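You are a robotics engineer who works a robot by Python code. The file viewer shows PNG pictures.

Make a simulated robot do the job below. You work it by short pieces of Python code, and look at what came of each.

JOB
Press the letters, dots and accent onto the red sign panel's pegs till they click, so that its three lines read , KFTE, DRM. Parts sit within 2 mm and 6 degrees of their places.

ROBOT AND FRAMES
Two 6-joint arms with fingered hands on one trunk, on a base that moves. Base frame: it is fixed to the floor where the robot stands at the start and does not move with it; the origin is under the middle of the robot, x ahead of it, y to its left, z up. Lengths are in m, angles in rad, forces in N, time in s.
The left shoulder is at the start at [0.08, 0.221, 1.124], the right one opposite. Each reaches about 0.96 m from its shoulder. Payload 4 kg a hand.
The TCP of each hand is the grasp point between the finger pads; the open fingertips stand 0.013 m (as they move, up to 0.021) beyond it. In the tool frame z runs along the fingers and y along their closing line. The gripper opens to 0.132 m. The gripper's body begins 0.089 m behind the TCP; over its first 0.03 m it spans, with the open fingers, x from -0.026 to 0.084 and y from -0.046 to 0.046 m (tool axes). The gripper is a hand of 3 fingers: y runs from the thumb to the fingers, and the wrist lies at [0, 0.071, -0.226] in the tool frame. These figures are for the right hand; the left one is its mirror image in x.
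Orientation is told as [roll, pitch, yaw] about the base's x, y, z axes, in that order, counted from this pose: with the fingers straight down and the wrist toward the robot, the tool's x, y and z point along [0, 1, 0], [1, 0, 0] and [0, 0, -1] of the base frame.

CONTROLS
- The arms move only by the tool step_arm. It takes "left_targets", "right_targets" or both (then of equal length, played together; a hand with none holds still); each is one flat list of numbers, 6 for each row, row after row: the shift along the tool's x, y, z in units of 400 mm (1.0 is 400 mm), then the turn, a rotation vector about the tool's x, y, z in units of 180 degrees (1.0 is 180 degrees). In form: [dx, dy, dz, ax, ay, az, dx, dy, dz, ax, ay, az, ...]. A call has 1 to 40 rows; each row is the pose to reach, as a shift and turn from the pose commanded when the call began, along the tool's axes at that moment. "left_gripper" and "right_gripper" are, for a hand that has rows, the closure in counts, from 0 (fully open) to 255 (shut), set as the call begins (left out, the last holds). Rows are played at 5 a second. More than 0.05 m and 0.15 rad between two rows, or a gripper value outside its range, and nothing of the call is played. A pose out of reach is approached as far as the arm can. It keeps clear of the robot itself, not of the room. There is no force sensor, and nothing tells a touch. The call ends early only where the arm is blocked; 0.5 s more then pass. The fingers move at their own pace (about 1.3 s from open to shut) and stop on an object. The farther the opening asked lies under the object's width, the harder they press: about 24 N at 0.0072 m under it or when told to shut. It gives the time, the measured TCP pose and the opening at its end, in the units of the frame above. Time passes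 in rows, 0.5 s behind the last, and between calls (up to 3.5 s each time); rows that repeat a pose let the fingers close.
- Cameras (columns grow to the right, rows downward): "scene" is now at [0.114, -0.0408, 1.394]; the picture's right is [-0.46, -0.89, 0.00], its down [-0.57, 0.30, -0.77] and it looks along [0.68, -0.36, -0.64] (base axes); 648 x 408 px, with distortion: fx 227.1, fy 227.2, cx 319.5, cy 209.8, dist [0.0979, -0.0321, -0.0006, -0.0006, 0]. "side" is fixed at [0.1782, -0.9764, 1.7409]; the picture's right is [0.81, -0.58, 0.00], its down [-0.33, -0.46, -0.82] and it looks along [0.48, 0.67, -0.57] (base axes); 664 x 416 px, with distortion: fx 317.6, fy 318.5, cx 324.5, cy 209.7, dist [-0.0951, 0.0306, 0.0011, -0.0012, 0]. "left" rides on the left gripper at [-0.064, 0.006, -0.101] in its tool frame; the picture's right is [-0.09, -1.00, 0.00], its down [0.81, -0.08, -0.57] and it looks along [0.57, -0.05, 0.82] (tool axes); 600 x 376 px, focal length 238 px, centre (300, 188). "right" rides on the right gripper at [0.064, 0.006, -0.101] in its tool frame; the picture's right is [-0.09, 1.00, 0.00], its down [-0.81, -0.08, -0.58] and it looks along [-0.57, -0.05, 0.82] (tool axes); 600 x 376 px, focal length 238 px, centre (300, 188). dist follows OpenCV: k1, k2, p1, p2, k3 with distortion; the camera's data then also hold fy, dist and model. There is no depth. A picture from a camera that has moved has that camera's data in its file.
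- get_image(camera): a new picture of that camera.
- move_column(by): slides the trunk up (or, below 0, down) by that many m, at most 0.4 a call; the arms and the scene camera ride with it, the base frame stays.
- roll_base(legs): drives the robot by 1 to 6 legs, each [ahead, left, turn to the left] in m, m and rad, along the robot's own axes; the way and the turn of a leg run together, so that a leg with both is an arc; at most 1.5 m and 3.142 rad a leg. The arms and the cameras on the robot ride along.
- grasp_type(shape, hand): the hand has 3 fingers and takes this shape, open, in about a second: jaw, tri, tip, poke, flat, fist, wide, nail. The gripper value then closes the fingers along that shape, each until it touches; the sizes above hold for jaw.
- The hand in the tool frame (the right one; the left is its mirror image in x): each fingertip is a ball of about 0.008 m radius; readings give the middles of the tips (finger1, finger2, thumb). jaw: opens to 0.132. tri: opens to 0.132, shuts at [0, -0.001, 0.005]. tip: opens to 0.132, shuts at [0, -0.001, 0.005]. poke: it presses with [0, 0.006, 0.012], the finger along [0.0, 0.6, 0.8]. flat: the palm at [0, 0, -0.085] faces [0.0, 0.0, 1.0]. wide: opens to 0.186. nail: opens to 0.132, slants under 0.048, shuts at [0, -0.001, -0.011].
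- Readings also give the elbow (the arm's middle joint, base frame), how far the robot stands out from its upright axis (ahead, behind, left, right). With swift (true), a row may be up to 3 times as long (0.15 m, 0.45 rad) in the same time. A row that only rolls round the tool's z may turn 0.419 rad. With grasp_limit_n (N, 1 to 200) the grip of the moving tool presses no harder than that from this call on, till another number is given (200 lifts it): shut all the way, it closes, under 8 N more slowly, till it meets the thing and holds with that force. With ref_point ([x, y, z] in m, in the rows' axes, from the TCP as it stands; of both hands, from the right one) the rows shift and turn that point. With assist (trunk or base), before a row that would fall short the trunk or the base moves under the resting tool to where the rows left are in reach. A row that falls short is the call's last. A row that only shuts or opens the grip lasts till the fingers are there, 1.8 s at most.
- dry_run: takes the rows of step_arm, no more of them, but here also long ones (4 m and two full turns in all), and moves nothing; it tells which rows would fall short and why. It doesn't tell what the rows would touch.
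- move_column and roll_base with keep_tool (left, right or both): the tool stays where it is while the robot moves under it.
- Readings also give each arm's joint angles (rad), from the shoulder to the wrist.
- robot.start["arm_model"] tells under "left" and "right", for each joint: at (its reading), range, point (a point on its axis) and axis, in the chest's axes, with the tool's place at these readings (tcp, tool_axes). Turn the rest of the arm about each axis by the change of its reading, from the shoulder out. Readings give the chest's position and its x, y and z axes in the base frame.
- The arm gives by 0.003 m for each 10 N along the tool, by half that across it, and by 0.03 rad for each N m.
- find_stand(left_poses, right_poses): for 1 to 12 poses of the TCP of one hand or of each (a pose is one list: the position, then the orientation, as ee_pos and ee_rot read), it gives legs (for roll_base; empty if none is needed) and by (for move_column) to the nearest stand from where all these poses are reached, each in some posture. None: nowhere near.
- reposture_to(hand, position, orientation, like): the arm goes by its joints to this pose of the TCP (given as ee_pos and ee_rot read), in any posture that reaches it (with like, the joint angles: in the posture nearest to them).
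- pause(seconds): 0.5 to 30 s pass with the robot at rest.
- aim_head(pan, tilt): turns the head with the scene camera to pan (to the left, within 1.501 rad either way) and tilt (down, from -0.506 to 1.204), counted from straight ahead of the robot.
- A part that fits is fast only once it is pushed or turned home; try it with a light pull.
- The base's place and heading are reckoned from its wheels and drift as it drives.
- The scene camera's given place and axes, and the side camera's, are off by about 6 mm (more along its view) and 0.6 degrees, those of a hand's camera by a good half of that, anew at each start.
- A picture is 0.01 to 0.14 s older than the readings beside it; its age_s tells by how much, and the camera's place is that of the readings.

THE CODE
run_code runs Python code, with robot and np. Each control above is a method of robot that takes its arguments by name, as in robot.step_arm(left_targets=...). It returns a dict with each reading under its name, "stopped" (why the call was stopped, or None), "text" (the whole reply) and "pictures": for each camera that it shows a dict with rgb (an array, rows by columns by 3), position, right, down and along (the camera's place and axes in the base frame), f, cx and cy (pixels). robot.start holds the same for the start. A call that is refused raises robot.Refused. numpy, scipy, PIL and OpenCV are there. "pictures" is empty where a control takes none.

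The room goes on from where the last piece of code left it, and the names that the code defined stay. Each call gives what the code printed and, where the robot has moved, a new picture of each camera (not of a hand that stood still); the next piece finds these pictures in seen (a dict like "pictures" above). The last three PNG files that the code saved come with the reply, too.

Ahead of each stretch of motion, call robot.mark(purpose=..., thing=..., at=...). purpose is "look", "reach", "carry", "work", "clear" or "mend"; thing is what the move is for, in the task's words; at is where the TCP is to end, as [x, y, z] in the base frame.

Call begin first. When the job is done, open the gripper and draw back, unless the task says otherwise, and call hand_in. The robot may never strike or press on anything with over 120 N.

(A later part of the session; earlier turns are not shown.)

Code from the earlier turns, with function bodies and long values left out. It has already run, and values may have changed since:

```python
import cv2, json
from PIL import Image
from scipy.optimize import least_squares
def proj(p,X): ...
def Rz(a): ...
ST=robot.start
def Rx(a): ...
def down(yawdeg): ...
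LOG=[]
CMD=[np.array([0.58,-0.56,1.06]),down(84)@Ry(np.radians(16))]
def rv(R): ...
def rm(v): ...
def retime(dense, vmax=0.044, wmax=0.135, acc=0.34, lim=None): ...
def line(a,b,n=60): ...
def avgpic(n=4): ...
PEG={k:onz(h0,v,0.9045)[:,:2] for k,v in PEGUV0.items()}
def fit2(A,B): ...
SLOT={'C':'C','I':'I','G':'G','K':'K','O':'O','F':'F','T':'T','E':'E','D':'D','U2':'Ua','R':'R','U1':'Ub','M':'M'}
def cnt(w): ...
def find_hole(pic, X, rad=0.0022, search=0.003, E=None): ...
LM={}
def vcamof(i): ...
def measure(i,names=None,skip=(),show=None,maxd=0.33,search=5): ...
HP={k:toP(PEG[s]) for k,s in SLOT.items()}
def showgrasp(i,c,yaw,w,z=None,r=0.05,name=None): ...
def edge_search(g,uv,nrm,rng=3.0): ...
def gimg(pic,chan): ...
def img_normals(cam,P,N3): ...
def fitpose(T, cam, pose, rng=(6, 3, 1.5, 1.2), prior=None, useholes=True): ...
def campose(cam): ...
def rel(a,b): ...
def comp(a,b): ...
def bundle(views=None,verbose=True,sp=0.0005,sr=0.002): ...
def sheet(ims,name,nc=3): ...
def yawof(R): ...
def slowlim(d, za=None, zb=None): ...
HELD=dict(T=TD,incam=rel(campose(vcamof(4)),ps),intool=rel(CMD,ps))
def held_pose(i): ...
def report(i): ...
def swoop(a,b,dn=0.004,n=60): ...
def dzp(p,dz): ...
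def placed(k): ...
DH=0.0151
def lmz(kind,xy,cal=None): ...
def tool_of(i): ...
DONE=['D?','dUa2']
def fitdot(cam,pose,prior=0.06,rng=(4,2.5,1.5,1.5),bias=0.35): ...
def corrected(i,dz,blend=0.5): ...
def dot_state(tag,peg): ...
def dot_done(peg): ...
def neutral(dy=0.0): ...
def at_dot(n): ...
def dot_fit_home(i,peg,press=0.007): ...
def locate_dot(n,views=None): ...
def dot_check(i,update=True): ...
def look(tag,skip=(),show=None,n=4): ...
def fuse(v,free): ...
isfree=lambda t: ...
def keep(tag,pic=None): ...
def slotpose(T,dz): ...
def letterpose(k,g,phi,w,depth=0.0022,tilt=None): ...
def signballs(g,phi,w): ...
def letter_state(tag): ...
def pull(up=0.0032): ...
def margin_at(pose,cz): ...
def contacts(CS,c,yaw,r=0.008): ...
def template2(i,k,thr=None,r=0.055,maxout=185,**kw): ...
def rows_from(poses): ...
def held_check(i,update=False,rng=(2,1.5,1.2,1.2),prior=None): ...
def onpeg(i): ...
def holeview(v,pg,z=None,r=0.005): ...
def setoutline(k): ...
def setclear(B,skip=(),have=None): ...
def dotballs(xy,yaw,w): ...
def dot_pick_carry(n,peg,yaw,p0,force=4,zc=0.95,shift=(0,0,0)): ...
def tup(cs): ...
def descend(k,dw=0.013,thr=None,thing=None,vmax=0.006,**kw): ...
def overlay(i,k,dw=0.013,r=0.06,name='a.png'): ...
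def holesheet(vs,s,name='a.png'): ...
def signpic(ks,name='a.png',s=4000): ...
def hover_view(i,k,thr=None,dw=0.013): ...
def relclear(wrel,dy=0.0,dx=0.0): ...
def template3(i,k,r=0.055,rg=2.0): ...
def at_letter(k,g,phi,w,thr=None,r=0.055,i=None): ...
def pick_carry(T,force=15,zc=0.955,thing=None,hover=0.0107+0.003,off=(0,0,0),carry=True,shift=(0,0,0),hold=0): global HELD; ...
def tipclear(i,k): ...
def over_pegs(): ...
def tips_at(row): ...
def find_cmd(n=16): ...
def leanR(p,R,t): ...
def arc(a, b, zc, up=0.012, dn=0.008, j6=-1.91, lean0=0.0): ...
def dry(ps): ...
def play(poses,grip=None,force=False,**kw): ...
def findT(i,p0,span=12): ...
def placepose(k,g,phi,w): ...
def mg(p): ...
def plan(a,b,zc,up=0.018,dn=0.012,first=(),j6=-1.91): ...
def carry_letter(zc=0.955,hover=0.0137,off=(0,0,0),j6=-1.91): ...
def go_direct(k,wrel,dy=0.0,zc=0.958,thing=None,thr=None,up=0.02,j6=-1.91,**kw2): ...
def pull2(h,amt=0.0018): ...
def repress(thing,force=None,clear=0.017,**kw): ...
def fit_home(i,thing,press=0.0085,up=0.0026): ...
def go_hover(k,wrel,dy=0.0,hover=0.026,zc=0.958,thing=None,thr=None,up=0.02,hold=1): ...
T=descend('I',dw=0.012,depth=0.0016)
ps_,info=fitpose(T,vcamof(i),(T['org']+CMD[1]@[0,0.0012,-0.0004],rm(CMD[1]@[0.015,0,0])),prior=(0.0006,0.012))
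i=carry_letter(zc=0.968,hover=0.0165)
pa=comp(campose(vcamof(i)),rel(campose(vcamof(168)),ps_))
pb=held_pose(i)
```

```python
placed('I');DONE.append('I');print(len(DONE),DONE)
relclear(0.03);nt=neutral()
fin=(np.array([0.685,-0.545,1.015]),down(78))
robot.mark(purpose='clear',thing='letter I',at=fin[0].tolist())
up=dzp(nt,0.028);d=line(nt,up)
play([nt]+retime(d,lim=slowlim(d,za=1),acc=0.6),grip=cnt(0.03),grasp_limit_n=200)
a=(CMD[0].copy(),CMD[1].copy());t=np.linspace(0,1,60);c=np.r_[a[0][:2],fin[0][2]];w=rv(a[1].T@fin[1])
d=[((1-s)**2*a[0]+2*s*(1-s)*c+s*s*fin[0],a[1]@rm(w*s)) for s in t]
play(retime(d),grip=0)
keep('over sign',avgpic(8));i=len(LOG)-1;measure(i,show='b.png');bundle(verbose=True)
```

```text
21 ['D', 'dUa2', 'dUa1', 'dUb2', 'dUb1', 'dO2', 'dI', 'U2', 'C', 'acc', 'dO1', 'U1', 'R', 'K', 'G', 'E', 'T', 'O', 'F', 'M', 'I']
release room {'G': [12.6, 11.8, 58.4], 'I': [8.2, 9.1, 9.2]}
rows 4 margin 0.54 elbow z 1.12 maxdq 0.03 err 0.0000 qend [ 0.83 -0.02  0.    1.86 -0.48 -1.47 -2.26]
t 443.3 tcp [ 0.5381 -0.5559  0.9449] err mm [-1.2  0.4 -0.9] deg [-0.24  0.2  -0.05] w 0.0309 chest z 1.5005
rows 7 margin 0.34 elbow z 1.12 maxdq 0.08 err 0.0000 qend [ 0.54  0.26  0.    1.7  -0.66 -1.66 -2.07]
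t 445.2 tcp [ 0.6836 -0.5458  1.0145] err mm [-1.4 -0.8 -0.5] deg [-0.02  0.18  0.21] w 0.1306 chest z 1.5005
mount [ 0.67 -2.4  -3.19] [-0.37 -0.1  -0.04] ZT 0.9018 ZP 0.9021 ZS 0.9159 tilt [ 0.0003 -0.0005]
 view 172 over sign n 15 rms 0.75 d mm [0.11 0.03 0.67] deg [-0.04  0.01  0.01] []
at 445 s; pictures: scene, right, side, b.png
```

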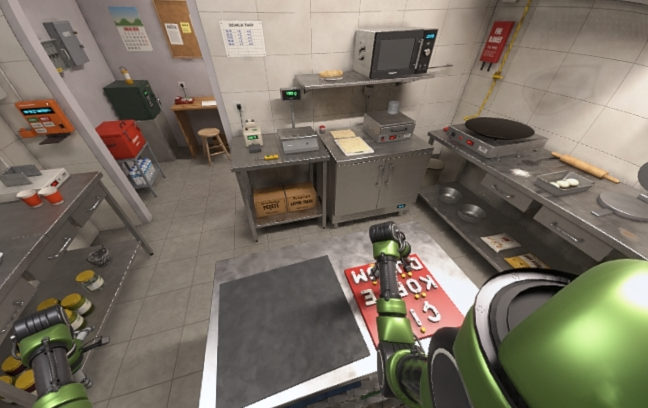

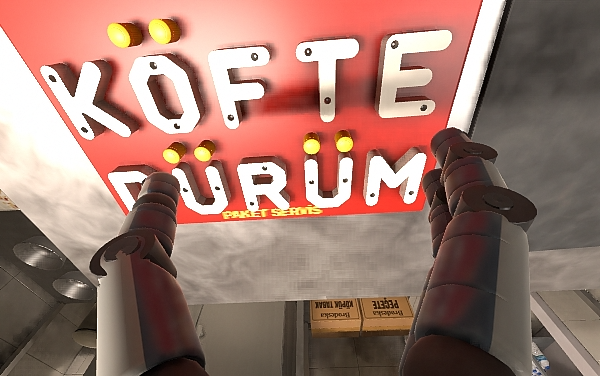

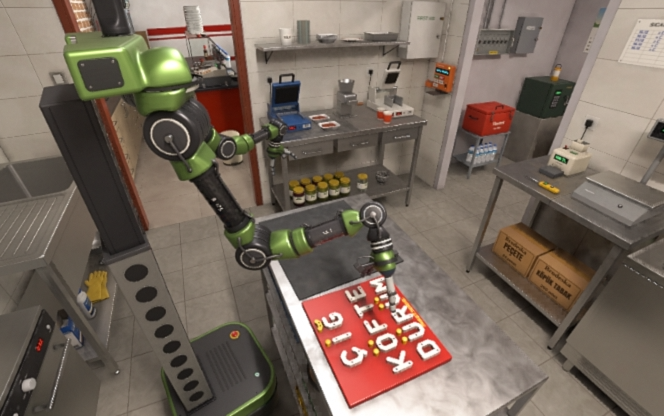

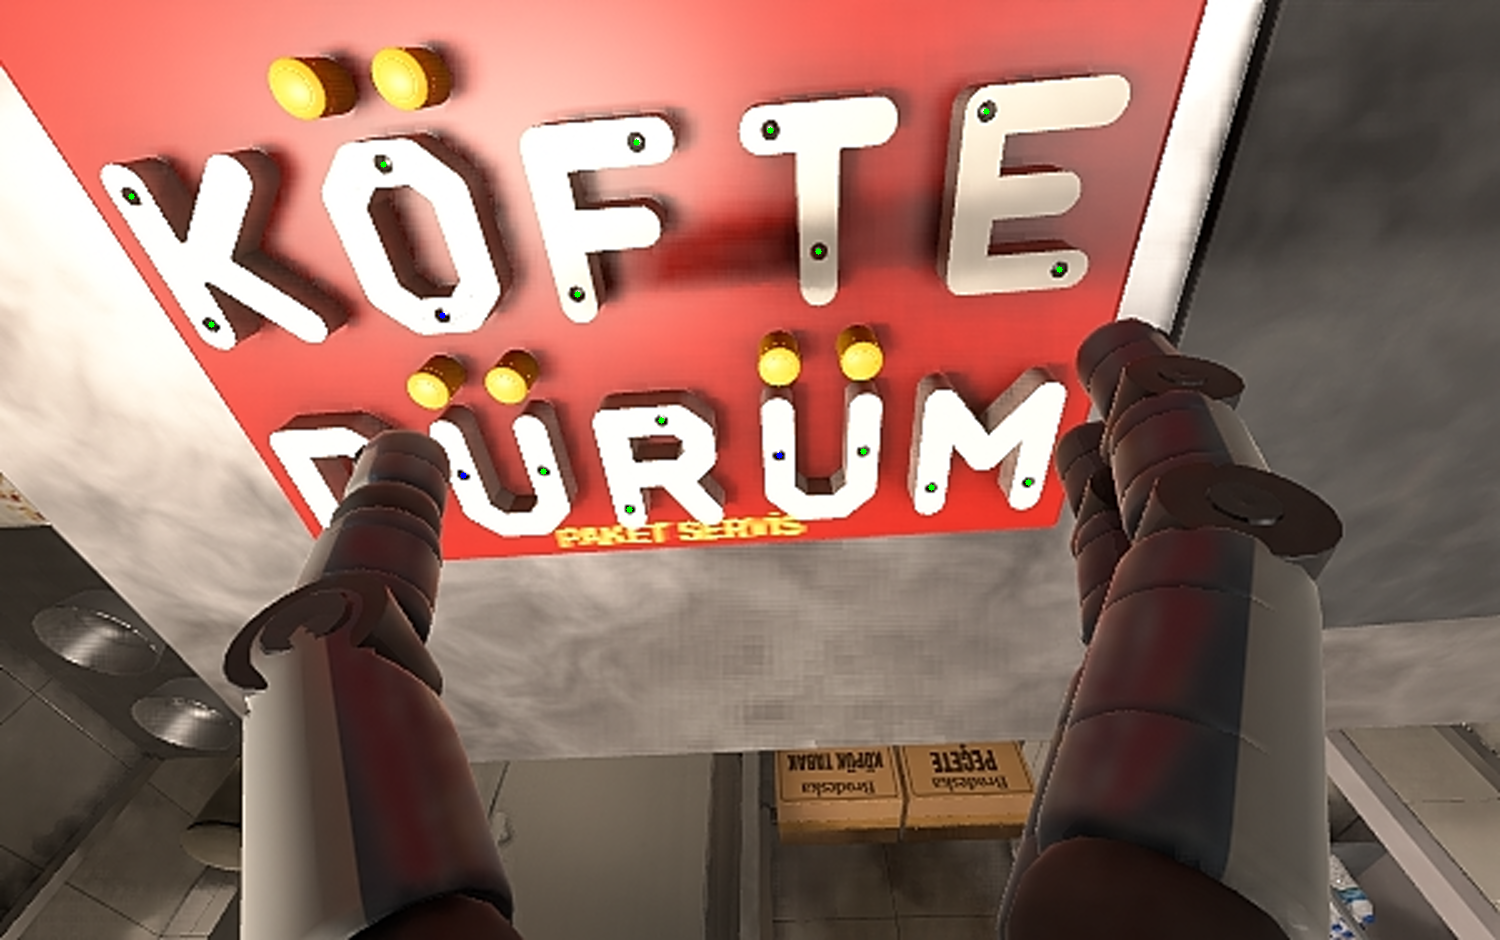

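```python
def hh(v,pg):
    cam=vcamof(v);X0=np.r_[pg,lmz('set',pg)];d=X0-cam['position']
    if d@cam['along']<0.03 or np.linalg.norm(d)>0.3: return None
    f=find_hole(cam,X0,0.0027,0.002)
    if not f or f['n']<24 or f['rms']>0.3 or not 2.1<f['r']<3.2: return None
    d=f['X']-cam['position'];L=np.linalg.norm(d[:2])
    if L/-d[2]<0.35: return None
    u=d[:2]/L;X=cam['position']+d*((pg-cam['position'][:2])@u)/L
    return (X[2]-X0[2])*1e3,np.cross(u,X[:2]-pg)*1e3
last={k:max([n for n,v in enumerate(LOG) if v['tag']==k+' pulled'] or [0]) for k in SLOT}
for k,s in SLOT.items():
    out=[]
    for pg in PEG[s]:
        m=[(v,hh(v,pg)) for v in range(max(last[k]+1,124),len(LOG))];m=[(v,x) for v,x in m if x]
        out.append('n%2d h %5.2f side %5.2f (last view %d: %5.2f)'%(len(m),np.median([x[0] for v,x in m]),np.median([x[1] for v,x in m]),m[-1][0],m[-1][1][0]) if m else 'not seen')
    print('%-4s'%k,' | '.join(out))
for n in [d for d in PEG if d[0]=='d']:
    out=[]
    for v in (155,157,160,163,169,171,172):
        cam=vcamof(v);X=np.r_[PEG[n][0],lmz('set',PEG[n][0])+0.002];uv=proj(cam,X)[0];d=X-[0,0,DH/2]-cam['position']
        if not(25<uv[0]<575 and 25<uv[1]<350) or d@cam['along']<0.03 or np.linalg.norm(d[:2])/-d[2]<0.35: continue
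        try: p1,inf=fitdot(cam,(X,np.eye(3)),prior=0.002)
        except Exception: continue
        if inf['top']<28: continue
        u=d[:2]/np.linalg.norm(d[:2]);out.append((v,round(float(((p1[0]-X)[:2]@u)*-d[2]/np.linalg.norm(d[:2])*1e3),2)))
    print(n,out)
ims=[robot.get_image(camera='side')['pictures']['side']['rgb'].astype(float) for _ in range(6)];im=np.mean(ims,0).astype(np.uint8)
Image.fromarray(cv2.resize(im[260:416,280:480],None,fx=6,fy=6,interpolation=cv2.INTER_CUBIC)).rotate(-72,expand=True,resample=Image.BICUBIC).save('a.png')
```

```text
C    n 6 h  0.30 side  0.13 (last view 171:  0.42) | n 4 h  0.14 side  0.18 (last view 156:  0.08)
I    not seen | not seen
G    n 3 h  0.14 side -0.08 (last view 135:  0.11) | n10 h  0.10 side -0.02 (last view 169:  0.20)
K    n17 h  0.06 side  0.09 (last view 172: -0.05) | n 2 h -0.06 side  0.11 (last view 172: -0.00)
O    n 2 h -0.13 side  0.09 (last view 172: -0.23) | n 5 h -0.24 side  0.10 (last view 171: -0.24)
F    n 3 h -0.22 side  0.01 (last view 171: -0.22) | n 4 h -0.03 side -0.03 (last view 172: -0.27)
T    n19 h  0.13 side -0.07 (last view 171: -0.28) | n16 h  0.12 side -0.01 (last view 157:  0.08)
E    n 3 h  0.04 side -0.25 (last view 157:  0.04) | n 7 h  0.28 side -0.05 (last view 172:  0.36)
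D    n13 h  0.02 side  0.26 (last view 151: -0.02) | n13 h -0.14 side  0.09 (last view 151: -0.26)
U2   n15 h -0.14 side  0.11 (last view 172: -0.11) | n19 h  0.01 side  0.11 (last view 172:  0.03)
R    n13 h -0.07 side  0.22 (last view 172:  0.07) | n23 h -0.02 side  0.17 (last view 172: -0.02)
U1   n10 h -0.11 side -0.15 (last view 172: -0.48) | n20 h -0.02 side  0.08 (last view 172:  0.27)
M    n 1 h  1.12 side  0.16 (last view 172:  1.12) | n 1 h  1.18 side  0.19 (last view 172:  1.18)
acc  n 9 h  0.07 side  0.01 (last view 171:  0.13) | n 9 h  0.11 side  0.04 (last view 171:  0.18)
dI [(155, -0.14)]
numpy/_core/fromnumeric.py:3860: RuntimeWarning: Mean of empty slice.
  return _methods._mean(a, axis=axis, dtype=dtype,
numpy/_core/_methods.py:144: RuntimeWarning: invalid value encountered in scalar divide
  ret = ret.dtype.type(ret / rcount)
dO1 [(172, -0.38)]
dO2 [(169, -0.42), (171, -0.46), (172, -1.79)]
dUa1 [(169, 0.7), (172, 0.06)]
dUa2 [(155, -0.2), (157, -0.15), (169, 0.76), (171, 0.75), (172, -0.02)]
dUb1 [(157, 0.26), (160, -0.54), (163, -0.46), (169, -0.07), (172, 0.31)]
dUb2 [(155, 0.26), (157, 0.41), (160, -0.87), (163, -0.71), (172, 0.45)]
at 445 s; pictures: a.png
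```

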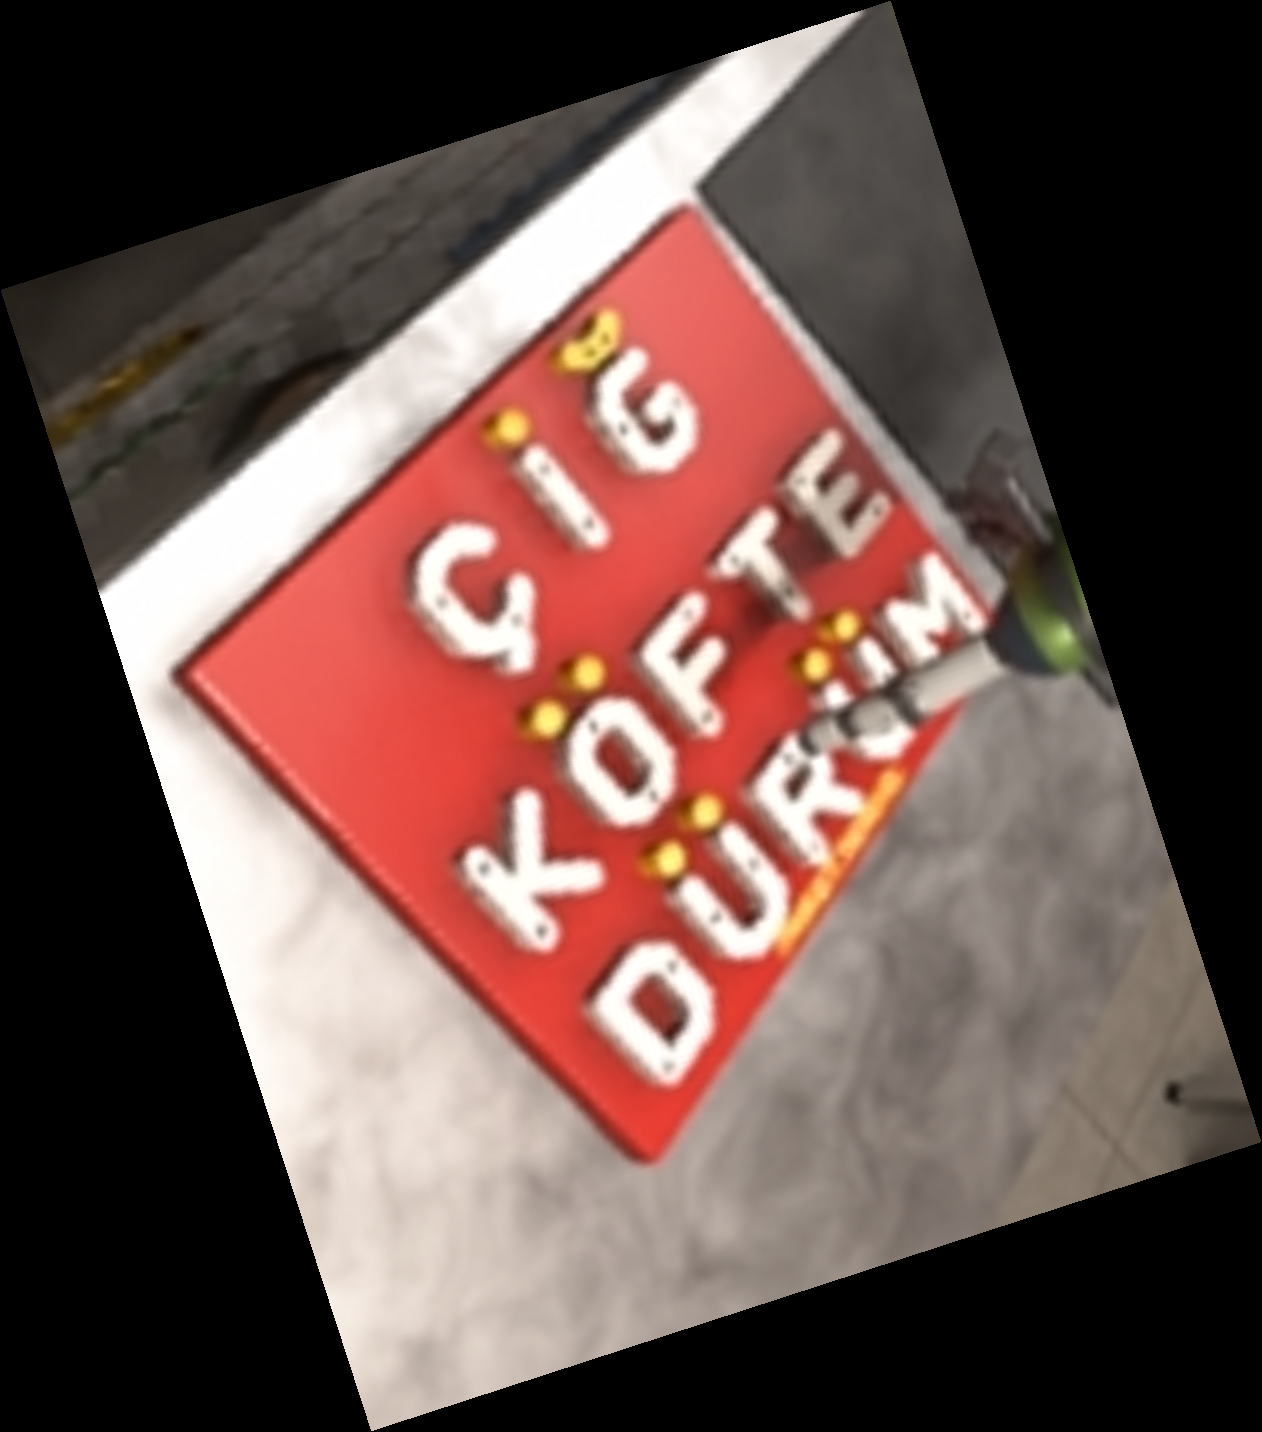

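```python
for n in range(5,46):
    v=LOG[n];print(n,v['tag'],'cmd z %.4f'%v['cmd'][0][2],'seen %.4f'%tool_of(n)[0][2],'w',v['w'],np.round(v['cmd'][0][:2],4))
for v in (161,162,164,165,172):
    print(v,LOG[v]['tag'],[np.round(hh(v,pg),2) if hh(v,pg) else None for pg in list(PEG['M'])+list(PEG['Ub'])+list(PEG['R'])+list(PEG['E'])])
print([np.round(LM['p_M_%d'%j]['sd']*1e3,2) for j in (0,1)],LOG[172]['res'])
```

```text
Traceback (most recent call last):
  File "code188", line 2, in <module>
    v=LOG[n];print(n,v['tag'],'cmd z %.4f'%v['cmd'][0][2],'seen %.4f'%tool_of(n)[0][2],'w',v['w'],np.round(v['cmd'][0][:2],4))
                                           ~^^^^^^^
KeyError: 'cmd'
at 445 s; pictures: none, as the robot has not moved
```

```python
for n in range(5,46):
    v=LOG[n];print(n,v['tag'],'cmd z %.4f'%v['cmd'][0][2] if 'cmd' in v else '','seen %.4f'%tool_of(n)[0][2],'w',v['w'],np.round(tool_of(n)[0][:2],4))
for v in (161,162,164,165,172):
    print(v,LOG[v]['tag'],[np.round(hh(v,pg),2).tolist() if hh(v,pg) else None for pg in list(PEG['M'])+list(PEG['Ub'])+list(PEG['R'])+list(PEG['E'])])
print([np.round(LM['p_M_%d'%j]['sd']*1e3,2) for j in (0,1)],{k:np.round(x,1).tolist() for k,x in LOG[172]['res'].items()})
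```

```text
5 D near pegs  seen 0.9519 w 0.0423 [ 0.7617 -0.6967]
6 D over pegs  seen 0.9293 w 0.0423 [ 0.716  -0.7323]
7 D over pegs 2  seen 0.9293 w 0.0423 [ 0.7166 -0.7323]
8 D lowered  seen 0.9173 w 0.0425 [ 0.7153 -0.7322]
9 D pressed  seen 0.9169 w 0.0425 [ 0.7152 -0.7323]
10 D pressed 2  seen 0.9166 w 0.0429 [ 0.7153 -0.7323]
11 D pulled  seen 0.9175 w 0.0424 [ 0.7154 -0.7322]
12 over d1  seen 0.9447 w 0.1308 [ 0.5823 -0.3254]
13 at d1  seen 0.9042 w 0.0197 [ 0.5828 -0.3266]
14 d1 gripped  seen 0.9039 w 0.0063 [ 0.5828 -0.3268]
15 d1 over peg  seen 0.9326 w 0.0056 [ 0.6916 -0.6453]
16 d1 over peg 2  seen 0.9309 w 0.0051 [ 0.6897 -0.6459]
17 d1 lowered  seen 0.9190 w 0.005 [ 0.6897 -0.645 ]
18 d1 pressed  seen 0.9174 w 0.0046 [ 0.6899 -0.6456]
19 d1 pulled  seen 0.9192 w 0.0046 [ 0.6895 -0.645 ]
20 d1 pressed 2  seen 0.9158 w 0.0052 [ 0.6896 -0.6462]
21 d1 pulled 2  seen 0.9184 w 0.005 [ 0.6895 -0.6459]
22 d1 released cmd z 0.9178 seen 0.9184 w 0.0139 [ 0.6925 -0.6453]
23 d1 released 2 cmd z 0.9178 seen 0.9184 w 0.0207 [ 0.6924 -0.6453]
24 d1 regripped cmd z 0.9178 seen 0.9183 w 0.007 [ 0.6924 -0.6455]
25 d1 lifted cmd z 0.9323 seen 0.9322 w 0.006 [ 0.6925 -0.6456]
26 d1 lowered cmd z 0.9179 seen 0.9181 w 0.0065 [ 0.6924 -0.6458]
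27 d1 pressed cmd z 0.9109 seen 0.9155 w 0.0067 [ 0.6924 -0.6476]
28 d1 free cmd z 0.9175 seen 0.9173 w 0.0237 [ 0.6908 -0.6448]
29 d1 light grip cmd z 0.9175 seen 0.9178 w 0.0052 [ 0.6904 -0.646 ]
30 d1 light pull cmd z 0.9225 seen 0.9228 w 0.0051 [ 0.6907 -0.6451]
31 d1 set cmd z 0.9180 seen 0.9191 w 0.0051 [ 0.6909 -0.6452]
32 thumb over d1 cmd z 0.9324 seen 0.9352 w 0.02 [ 0.6927 -0.6271]
33 thumb over d1 cmd z 0.9374 seen 0.9376 w 0.0176 [ 0.6927 -0.6249]
34 thumb press cmd z 0.9294 seen 0.9353 w 0.0189 [ 0.6924 -0.6267]
35 thumb press cmd z 0.9244 seen 0.9349 w 0.0189 [ 0.6924 -0.6271]
36 thumb press cmd z 0.9189 seen 0.9346 w 0.0189 [ 0.6924 -0.6274]
37 d1 free cmd z 0.9186 seen 0.9192 w 0.0184 [ 0.6907 -0.6448]
38 d1 light grip cmd z 0.9186 seen 0.9182 w 0.0058 [ 0.6902 -0.6452]
39 d1 light pull cmd z 0.9216 seen 0.9194 w 0.0047 [ 0.6904 -0.6454]
40 at d5 cmd z 0.9051 seen 0.9050 w 0.0187 [ 0.6118 -0.1831]
41 d5 gripped cmd z 0.9051 seen 0.9047 w 0.003 [ 0.6118 -0.1835]
42 d5 over peg cmd z 0.9328 seen 0.9320 w 0.003 [ 0.6833 -0.6766]
43 d5 over peg 2 cmd z 0.9328 seen 0.9320 w 0.003 [ 0.6833 -0.6766]
44 d5 lowered cmd z 0.9196 seen 0.9196 w 0.0031 [ 0.6823 -0.6754]
45 d5 pressed cmd z 0.9126 seen 0.9166 w 0.0035 [ 0.682  -0.6759]
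161 M pressed [None, None, [-0.11, -0.04], [-0.15, -0.09], [-0.07, 0.26], [-0.08, 0.09], None, None]
162 M pulled [None, None, [-0.03, -0.16], None, [-0.13, 0.26], [-0.03, 0.2], None, None]
164 M pressed [None, None, [-0.11, -0.21], [0.13, 0.21], [-0.07, 0.25], [-0.1, 0.2], None, None]
165 M pulled [None, None, [-0.12, -0.14], [0.23, 0.27], [-0.12, 0.25], [0.01, 0.22], None, None]
172 over sign [[1.12, 0.16], [1.18, 0.19], [-0.48, 0.08], [0.27, 0.19], [0.07, 0.1], [-0.02, 0.08], None, [0.36, 0.06]]
[array([0.1 , 0.08]), array([0.11, 0.09])] {'s_U2_1': [-0.7, -0.9], 's_U1_1': [-0.8, -0.6], 's_R_0': [0.7, 0.7], 's_R_1': [0.7, 0.3], 's_K_0': [0.3, 1.1], 's_K_1': [-0.0, -0.0], 's_E_0': [0.3, 1.0], 's_E_1': [0.3, -1.1], 's_T_0': [1.0, 1.1], 's_T_1': [0.3, 1.0], 's_O_0': [-0.9, -1.3], 's_F_0': [-0.7, -1.5], 's_F_1': [-0.4, 0.3], 's_M_0': [-0.0, -0.0], 's_M_1': [-0.0, -0.0]}
at 445 s; pictures: none, as the robot has not moved
```

```python
TT={k:template3(v,k) for k,v in (('M',158),('U1',94),('E',122),('R',100),('T',131),('F',153),('K',107),('O',137))}
def height(k,v):
    Tk=TT[k];cam=vcamof(v);th,R2,t=fit2(Tk['H'],PEG[SLOT[k]]);R=Rz(th);t0=np.r_[t,lmz('set',t)]
    P=np.c_[Tk['P'],np.zeros(len(Tk['P']))]@R.T+t0;N=np.c_[Tk['N'],np.zeros(len(P))]@R.T;g=gimg(cam,0)
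    d=t0-cam['position'];u=d[:2]/np.linalg.norm(d[:2]);s_=np.r_[-u[1],u[0],0];x=np.zeros(3)
    for rg in (2.5,1.5,1.2):
        X=P+[0,0,x[0]]+s_*x[1];uv,nn=img_normals(cam,X,(N,np.array([0,0,1.])));s,gr,ins,ok=edge_search(g,uv,nn,rg);ok&=(gr>14)&(ins>0.72*np.percentile(ins,70));tg=uv+s[:,None]*nn
        f=least_squares(lambda y:(((proj(cam,P[ok]+[0,0,y[0]]+s_*y[1])-tg[ok])*nn[ok]).sum(1)+y[2])/0.25,x,loss='cauchy',x_scale=[1e-3,1e-3,.3]);x=f.x
    return round(x[0]*1e3,2),round(x[1]*1e3,2),round(x[2],2),int(ok.sum())
for v in (161,164,165,172):
    print(v,LOG[v]['tag'],{k:tuple(map(float,height(k,v))) for k in (TT if v==172 else ('M','U1','R'))})
im=LOG[172]['pic']['rgb'];Image.fromarray(cv2.resize(im[120:225,280:445],None,fx=8,fy=8,interpolation=cv2.INTER_CUBIC)).save('a.png')
```

```text
161 M pressed {'M': (-0.42, -0.09, 0.1, 222.0), 'U1': (-0.12, -0.01, 0.05, 219.0), 'R': (-0.06, 0.08, 0.12, 348.0)}
164 M pressed {'M': (0.09, 0.47, 0.03, 224.0), 'U1': (-0.06, 0.22, 0.17, 221.0), 'R': (-0.11, 0.18, 0.11, 348.0)}
165 M pulled {'M': (0.28, 0.61, 0.09, 221.0), 'U1': (0.0, 0.34, 0.21, 219.0), 'R': (-0.05, 0.24, 0.13, 337.0)}
172 over sign {'M': (1.11, 0.18, 0.12, 412.0), 'U1': (-0.03, 0.17, 0.16, 332.0), 'E': (0.26, -0.01, -0.07, 404.0), 'R': (0.14, 0.16, 0.17, 390.0), 'T': (0.46, -0.03, 0.0, 189.0), 'F': (0.06, 0.16, -0.1, 327.0), 'K': (-0.07, -0.0, 0.1, 358.0), 'O': (-0.1, 0.24, -0.04, 321.0)}
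at 445 s; pictures: a.png
```

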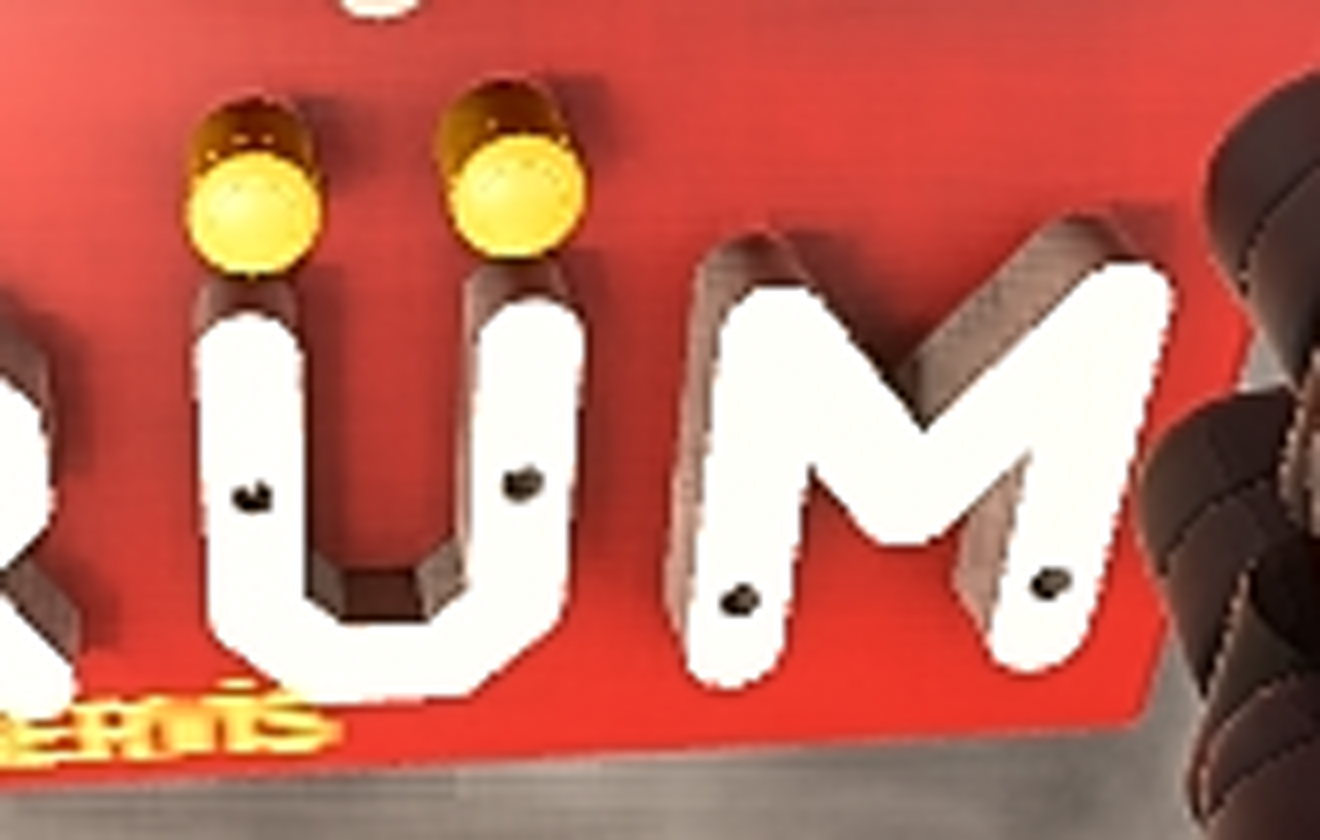

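```python
th,R2,t2=fit2(HP['M'],PEG['M']);c=R2@np.array([0.1357,-0.1175])+t2;yawM=np.degrees(np.pi/2+th)-90.3
Rm_=down(yawM)@Rx(np.radians(-4.3));ztop=lmz('set',c)
TOUCH=(np.array([*c,ztop+0.0095])-Rm_@[-0.0011,-0.0004,0.0044],Rm_);print(TOUCH[0],yawM)
hov=dzp(TOUCH,0.010)
d=swoop(CMD,hov,dn=0.012);ps=retime(d,vmax=0.03,lim=slowlim(d,zb=1))
robot.mark(purpose='mend',thing='letter M',at=TOUCH[0].tolist())
play(ps,grip=cnt(0.0235));print(ST['right_fingertips'])
for j in (0,1): LM['s_M_%d'%j]['gone']=True
LOG[172]['obs']={k:x for k,x in LOG[172]['obs'].items() if not k.startswith('s_M')}
i=look('over M again');print({k:tuple(map(float,height(k,i))) for k in ('M','U1','R')})
p,R=tool_of(i);mid=(p+R@[-0.0011,-0.0004,0.0044])[:2]
im=showgrasp(i,mid,np.degrees(yawof(R)),0.0235,z=ztop,r=0.055);sheet([im],'a.png',1);holesheet((i,),'M','b.png')
```

```text
[ 0.782  -0.476   0.9299] 77.21204753579492
rows 9 margin 0.30 elbow z 1.15 maxdq 0.09 err 0.0000 qend [ 0.37  0.4   0.    1.28 -0.62 -1.58 -1.75]
t 447.4 tcp [ 0.7815 -0.4753  0.9401] err mm [-0.5  0.7  0.2] deg [-0.17  0.04 -0.15] w 0.0227 chest z 1.5018
[[0.0115, 0.0194, 0.0052], [-0.0115, 0.0196, 0.0066], [-0.0002, -0.0199, 0.0043]]
view 173 over M again n 3 rms 0.34 seen-cmd mm [-0.2   0.06 -0.05] deg [-0.18  0.04 -0.1 ] []
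{'M': (0.62, -0.04, 0.09, 168.0), 'U1': (-0.26, 0.05, 0.12, 300.0), 'R': (-0.12, 0.12, 0.07, 375.0)}
at 447 s; pictures: scene, right, side, a.png, b.png
```

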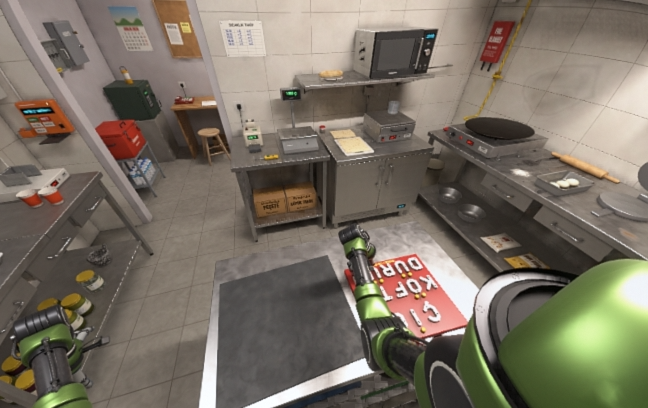

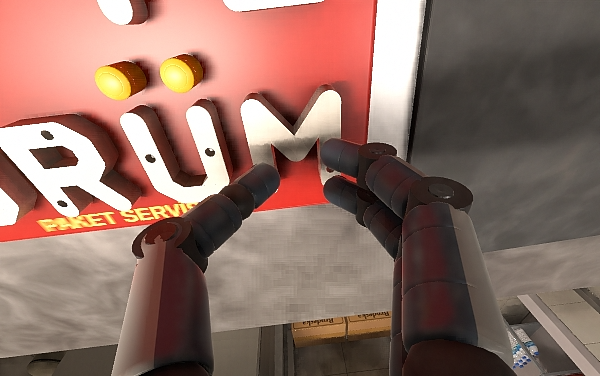

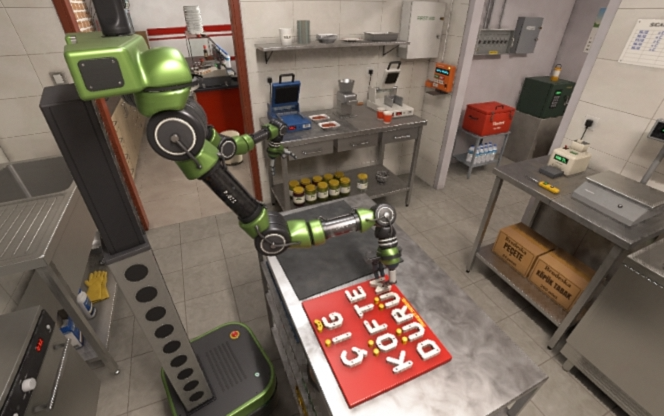

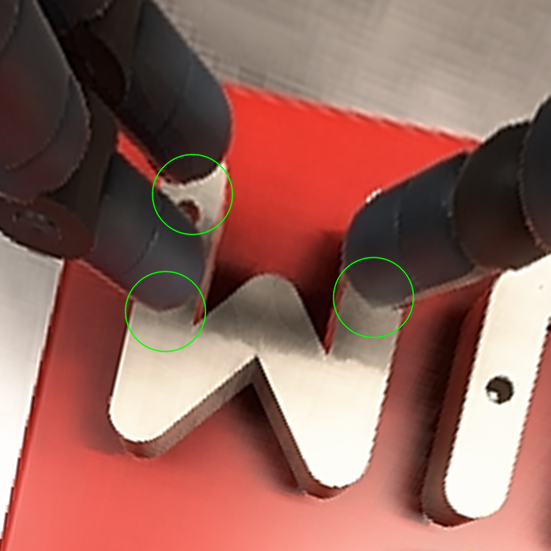

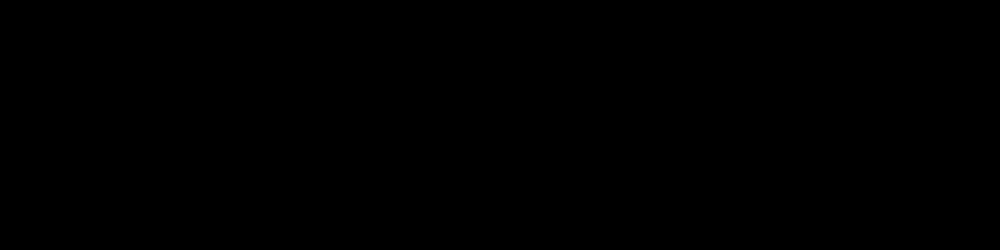

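```python
robot.mark(purpose='mend',thing='letter M',at=TOUCH[0].tolist())
play([dzp(TOUCH,z) for z in (0.005,0.001,-0.003,-0.007,-0.0105)]);print(ST['right_fingertips'])
i=look('M pressed from above');print({k:tuple(map(float,height(k,i))) for k in ('M','U1','R')})
robot.mark(purpose='clear',thing='letter M',at=hov[0].tolist())
play([dzp(TOUCH,z) for z in (-0.005,0.003,0.010)]);print(ST['right_fingertips'])
i=look('over M after');print({k:tuple(map(float,height(k,i))) for k in ('M','U1','R')})
```

```text
rows 5 margin 0.44 elbow z 1.17 maxdq 0.03 err 0.0000 qend [ 0.37  0.4   0.    1.22 -0.62 -1.53 -1.72]
t 449.0 tcp [ 0.7823 -0.4783  0.9306] err mm [ 0.3 -2.3 11.2] deg [-1.16  0.09 -0.45] w 0.0236 chest z 1.5012
[[0.0115, 0.0194, 0.0052], [-0.0115, 0.0196, 0.0066], [-0.0004, -0.0184, 0.0036]]
view 174 M pressed from above n 2 rms 0.41 seen-cmd mm [ 0.04 -1.81 10.78] deg [-1.17  0.14 -0.49] []
{'M': (0.44, 0.03, -0.14, 165.0), 'U1': (0.02, 0.32, 0.12, 281.0), 'R': (-0.04, 0.2, 0.09, 365.0)}
rows 3 margin 0.44 elbow z 1.17 maxdq 0.04 err 0.0000 qend [ 0.37  0.41  0.    1.26 -0.62 -1.57 -1.75]
t 450.3 tcp [ 0.7813 -0.4773  0.9403] err mm [-0.7 -1.3  0.4] deg [-0.17  0.04 -0.21] w 0.0221 chest z 1.5028
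[[0.0115, 0.0194, 0.0052], [-0.0115, 0.0196, 0.0066], [0.0005, -0.0218, 0.0056]]
view 175 over M after n 2 rms 0.34 seen-cmd mm [ 0.01 -0.38  0.43] deg [-0.13 -0.04 -0.18] []
{'M': (0.11, -0.01, -0.01, 193.0), 'U1': (0.01, 0.23, 0.18, 290.0), 'R': (-0.04, 0.16, 0.08, 374.0)}
at 450 s; pictures: scene, side
```

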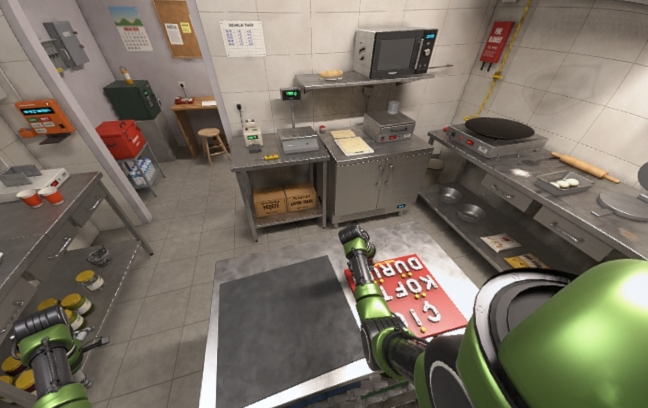

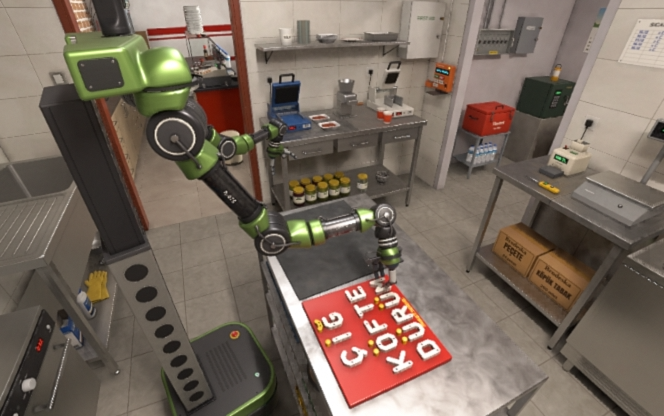

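```python
fin=(np.array([0.52,-0.555,1.025]),down(78))
a=(CMD[0].copy(),CMD[1].copy());t=np.linspace(0,1,60);c=np.r_[a[0][:2],fin[0][2]];w=rv(a[1].T@fin[1])
d=[((1-s)**2*a[0]+2*s*(1-s)*c+s*s*fin[0],a[1]@rm(w*s)) for s in t]
robot.mark(purpose='clear',thing='the sign',at=fin[0].tolist())
play(retime(d),grip=0)
for j in (0,1): LM['s_M_%d'%j].update(gone=False,xy=PEG['M'][j].copy())
keep('over sign 2',avgpic(8));i=len(LOG)-1;measure(i,show='b.png');bundle(verbose=True)
TT.update({k:template3(v,k) for k,v in (('I',167),('G',117),('C',77),('acc',83))})
print({k:tuple(map(float,height(k,i))) for k in TT})
```

```text
rows 10 margin 0.29 elbow z 1.13 maxdq 0.15 err 0.0000 qend [ 0.82 -0.05  0.    2.1  -0.55 -1.59 -2.33]
t 453.0 tcp [ 0.5209 -0.555   1.0246] err mm [ 0.9  0.  -0.4] deg [-0.04 -0.17 -0.14] w 0.1316 chest z 1.5008
mount [ 0.67 -2.4  -3.19] [-0.37 -0.1  -0.04] ZT 0.9018 ZP 0.9021 ZS 0.9159 tilt [ 0.0003 -0.0005]
 view 176 over sign 2 n 14 rms 0.47 d mm [0.22 0.2  0.21] deg [ 0.09 -0.07  0.06] []
{'M': (-0.11, 0.34, 0.07, 412.0), 'U1': (-0.12, 0.23, 0.14, 332.0), 'E': (0.15, 0.3, 0.08, 277.0), 'R': (-0.11, 0.19, 0.15, 390.0), 'T': (-0.12, 0.25, 0.1, 235.0), 'F': (-0.04, 0.14, 0.1, 327.0), 'K': (-0.13, -0.12, 0.11, 358.0), 'O': (-0.04, 0.11, 0.08, 321.0), 'I': (0.46, 0.09, 0.02, 168.0), 'G': (0.39, 0.09, 0.02, 358.0), 'C': (0.41, -0.15, 0.02, 305.0), 'acc': (-0.36, -0.22, -0.28, 123.0)}
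at 453 s; pictures: scene, right, side, b.png
```

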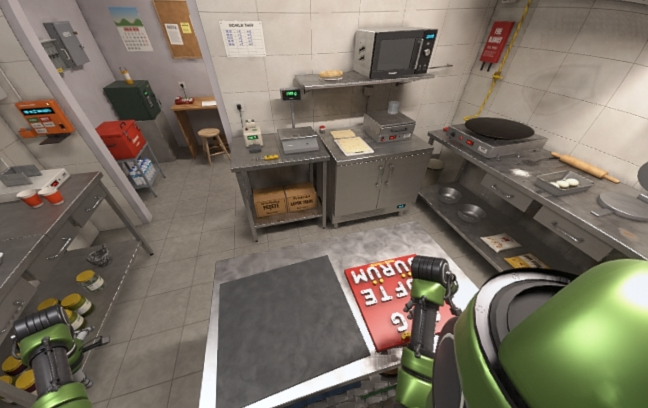

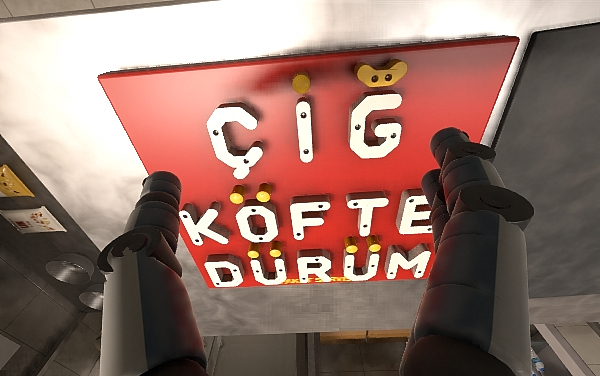

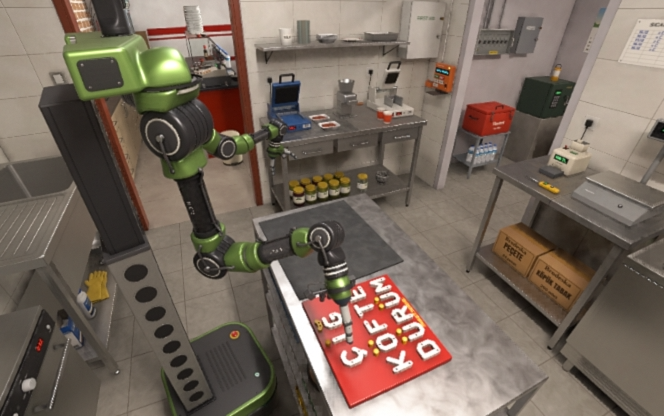

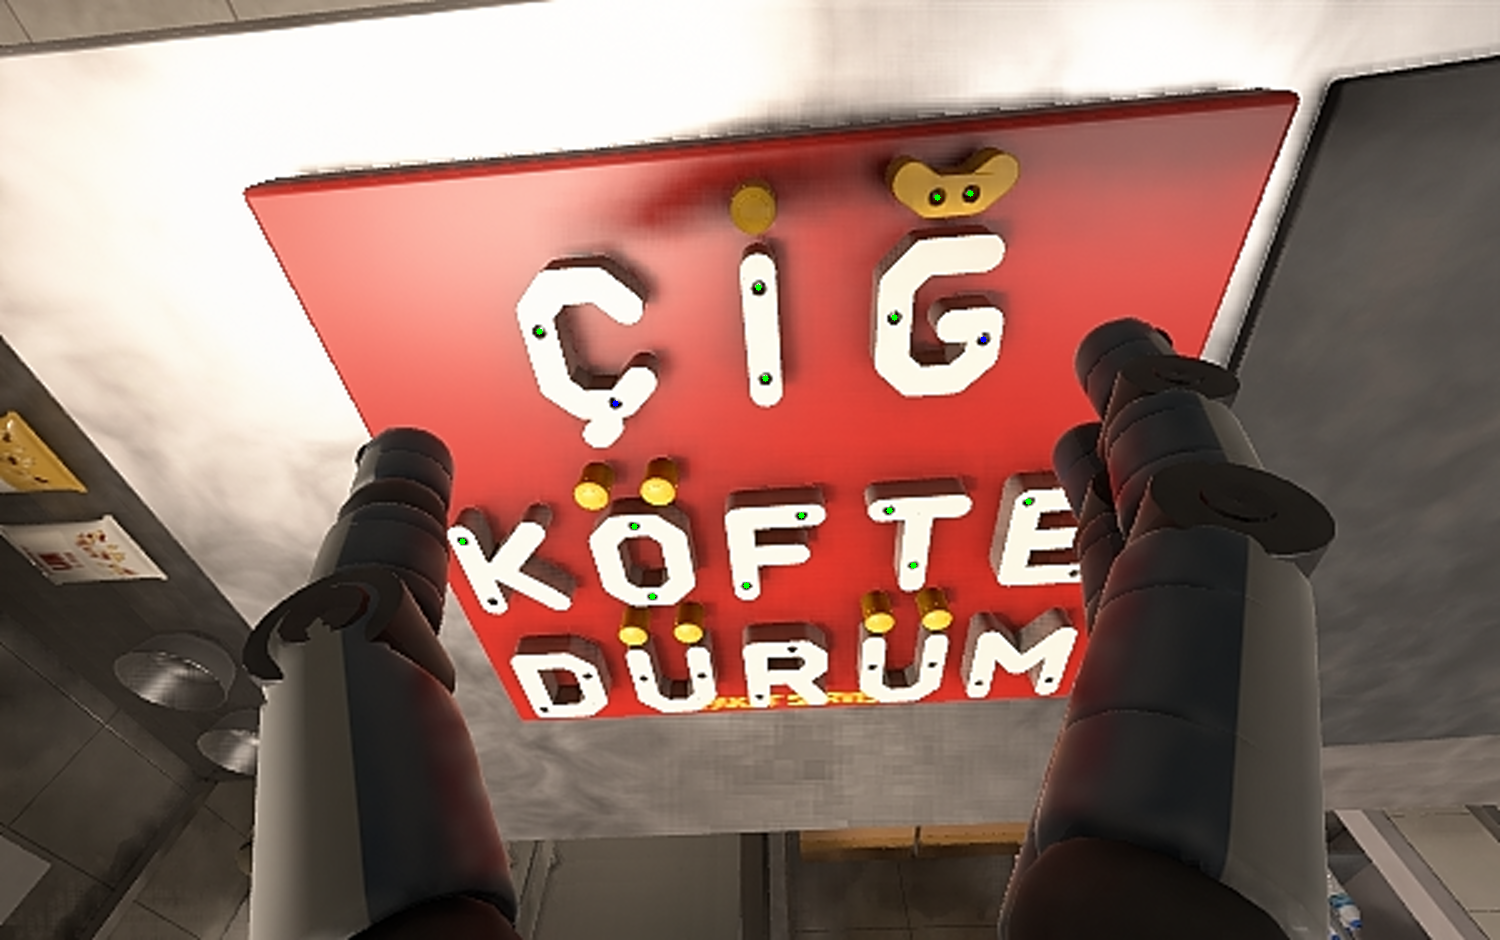

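```python
from PIL import Image
for cam_name in ["right","scene","side"]:
    r_ = robot.get_image(camera=cam_name)
    p_ = r_["pictures"][cam_name]
    im_ = Image.fromarray(np.asarray(p_["rgb"]).astype(np.uint8))
    im_ = im_.resize((im_.width*2, im_.height*2), Image.LANCZOS)
    im_.save(f"final_{cam_name}.png")
print(r_["text"][:1500])
```

```text
taken
at 453 s; pictures: final_right.png, final_scene.png, final_side.png
```

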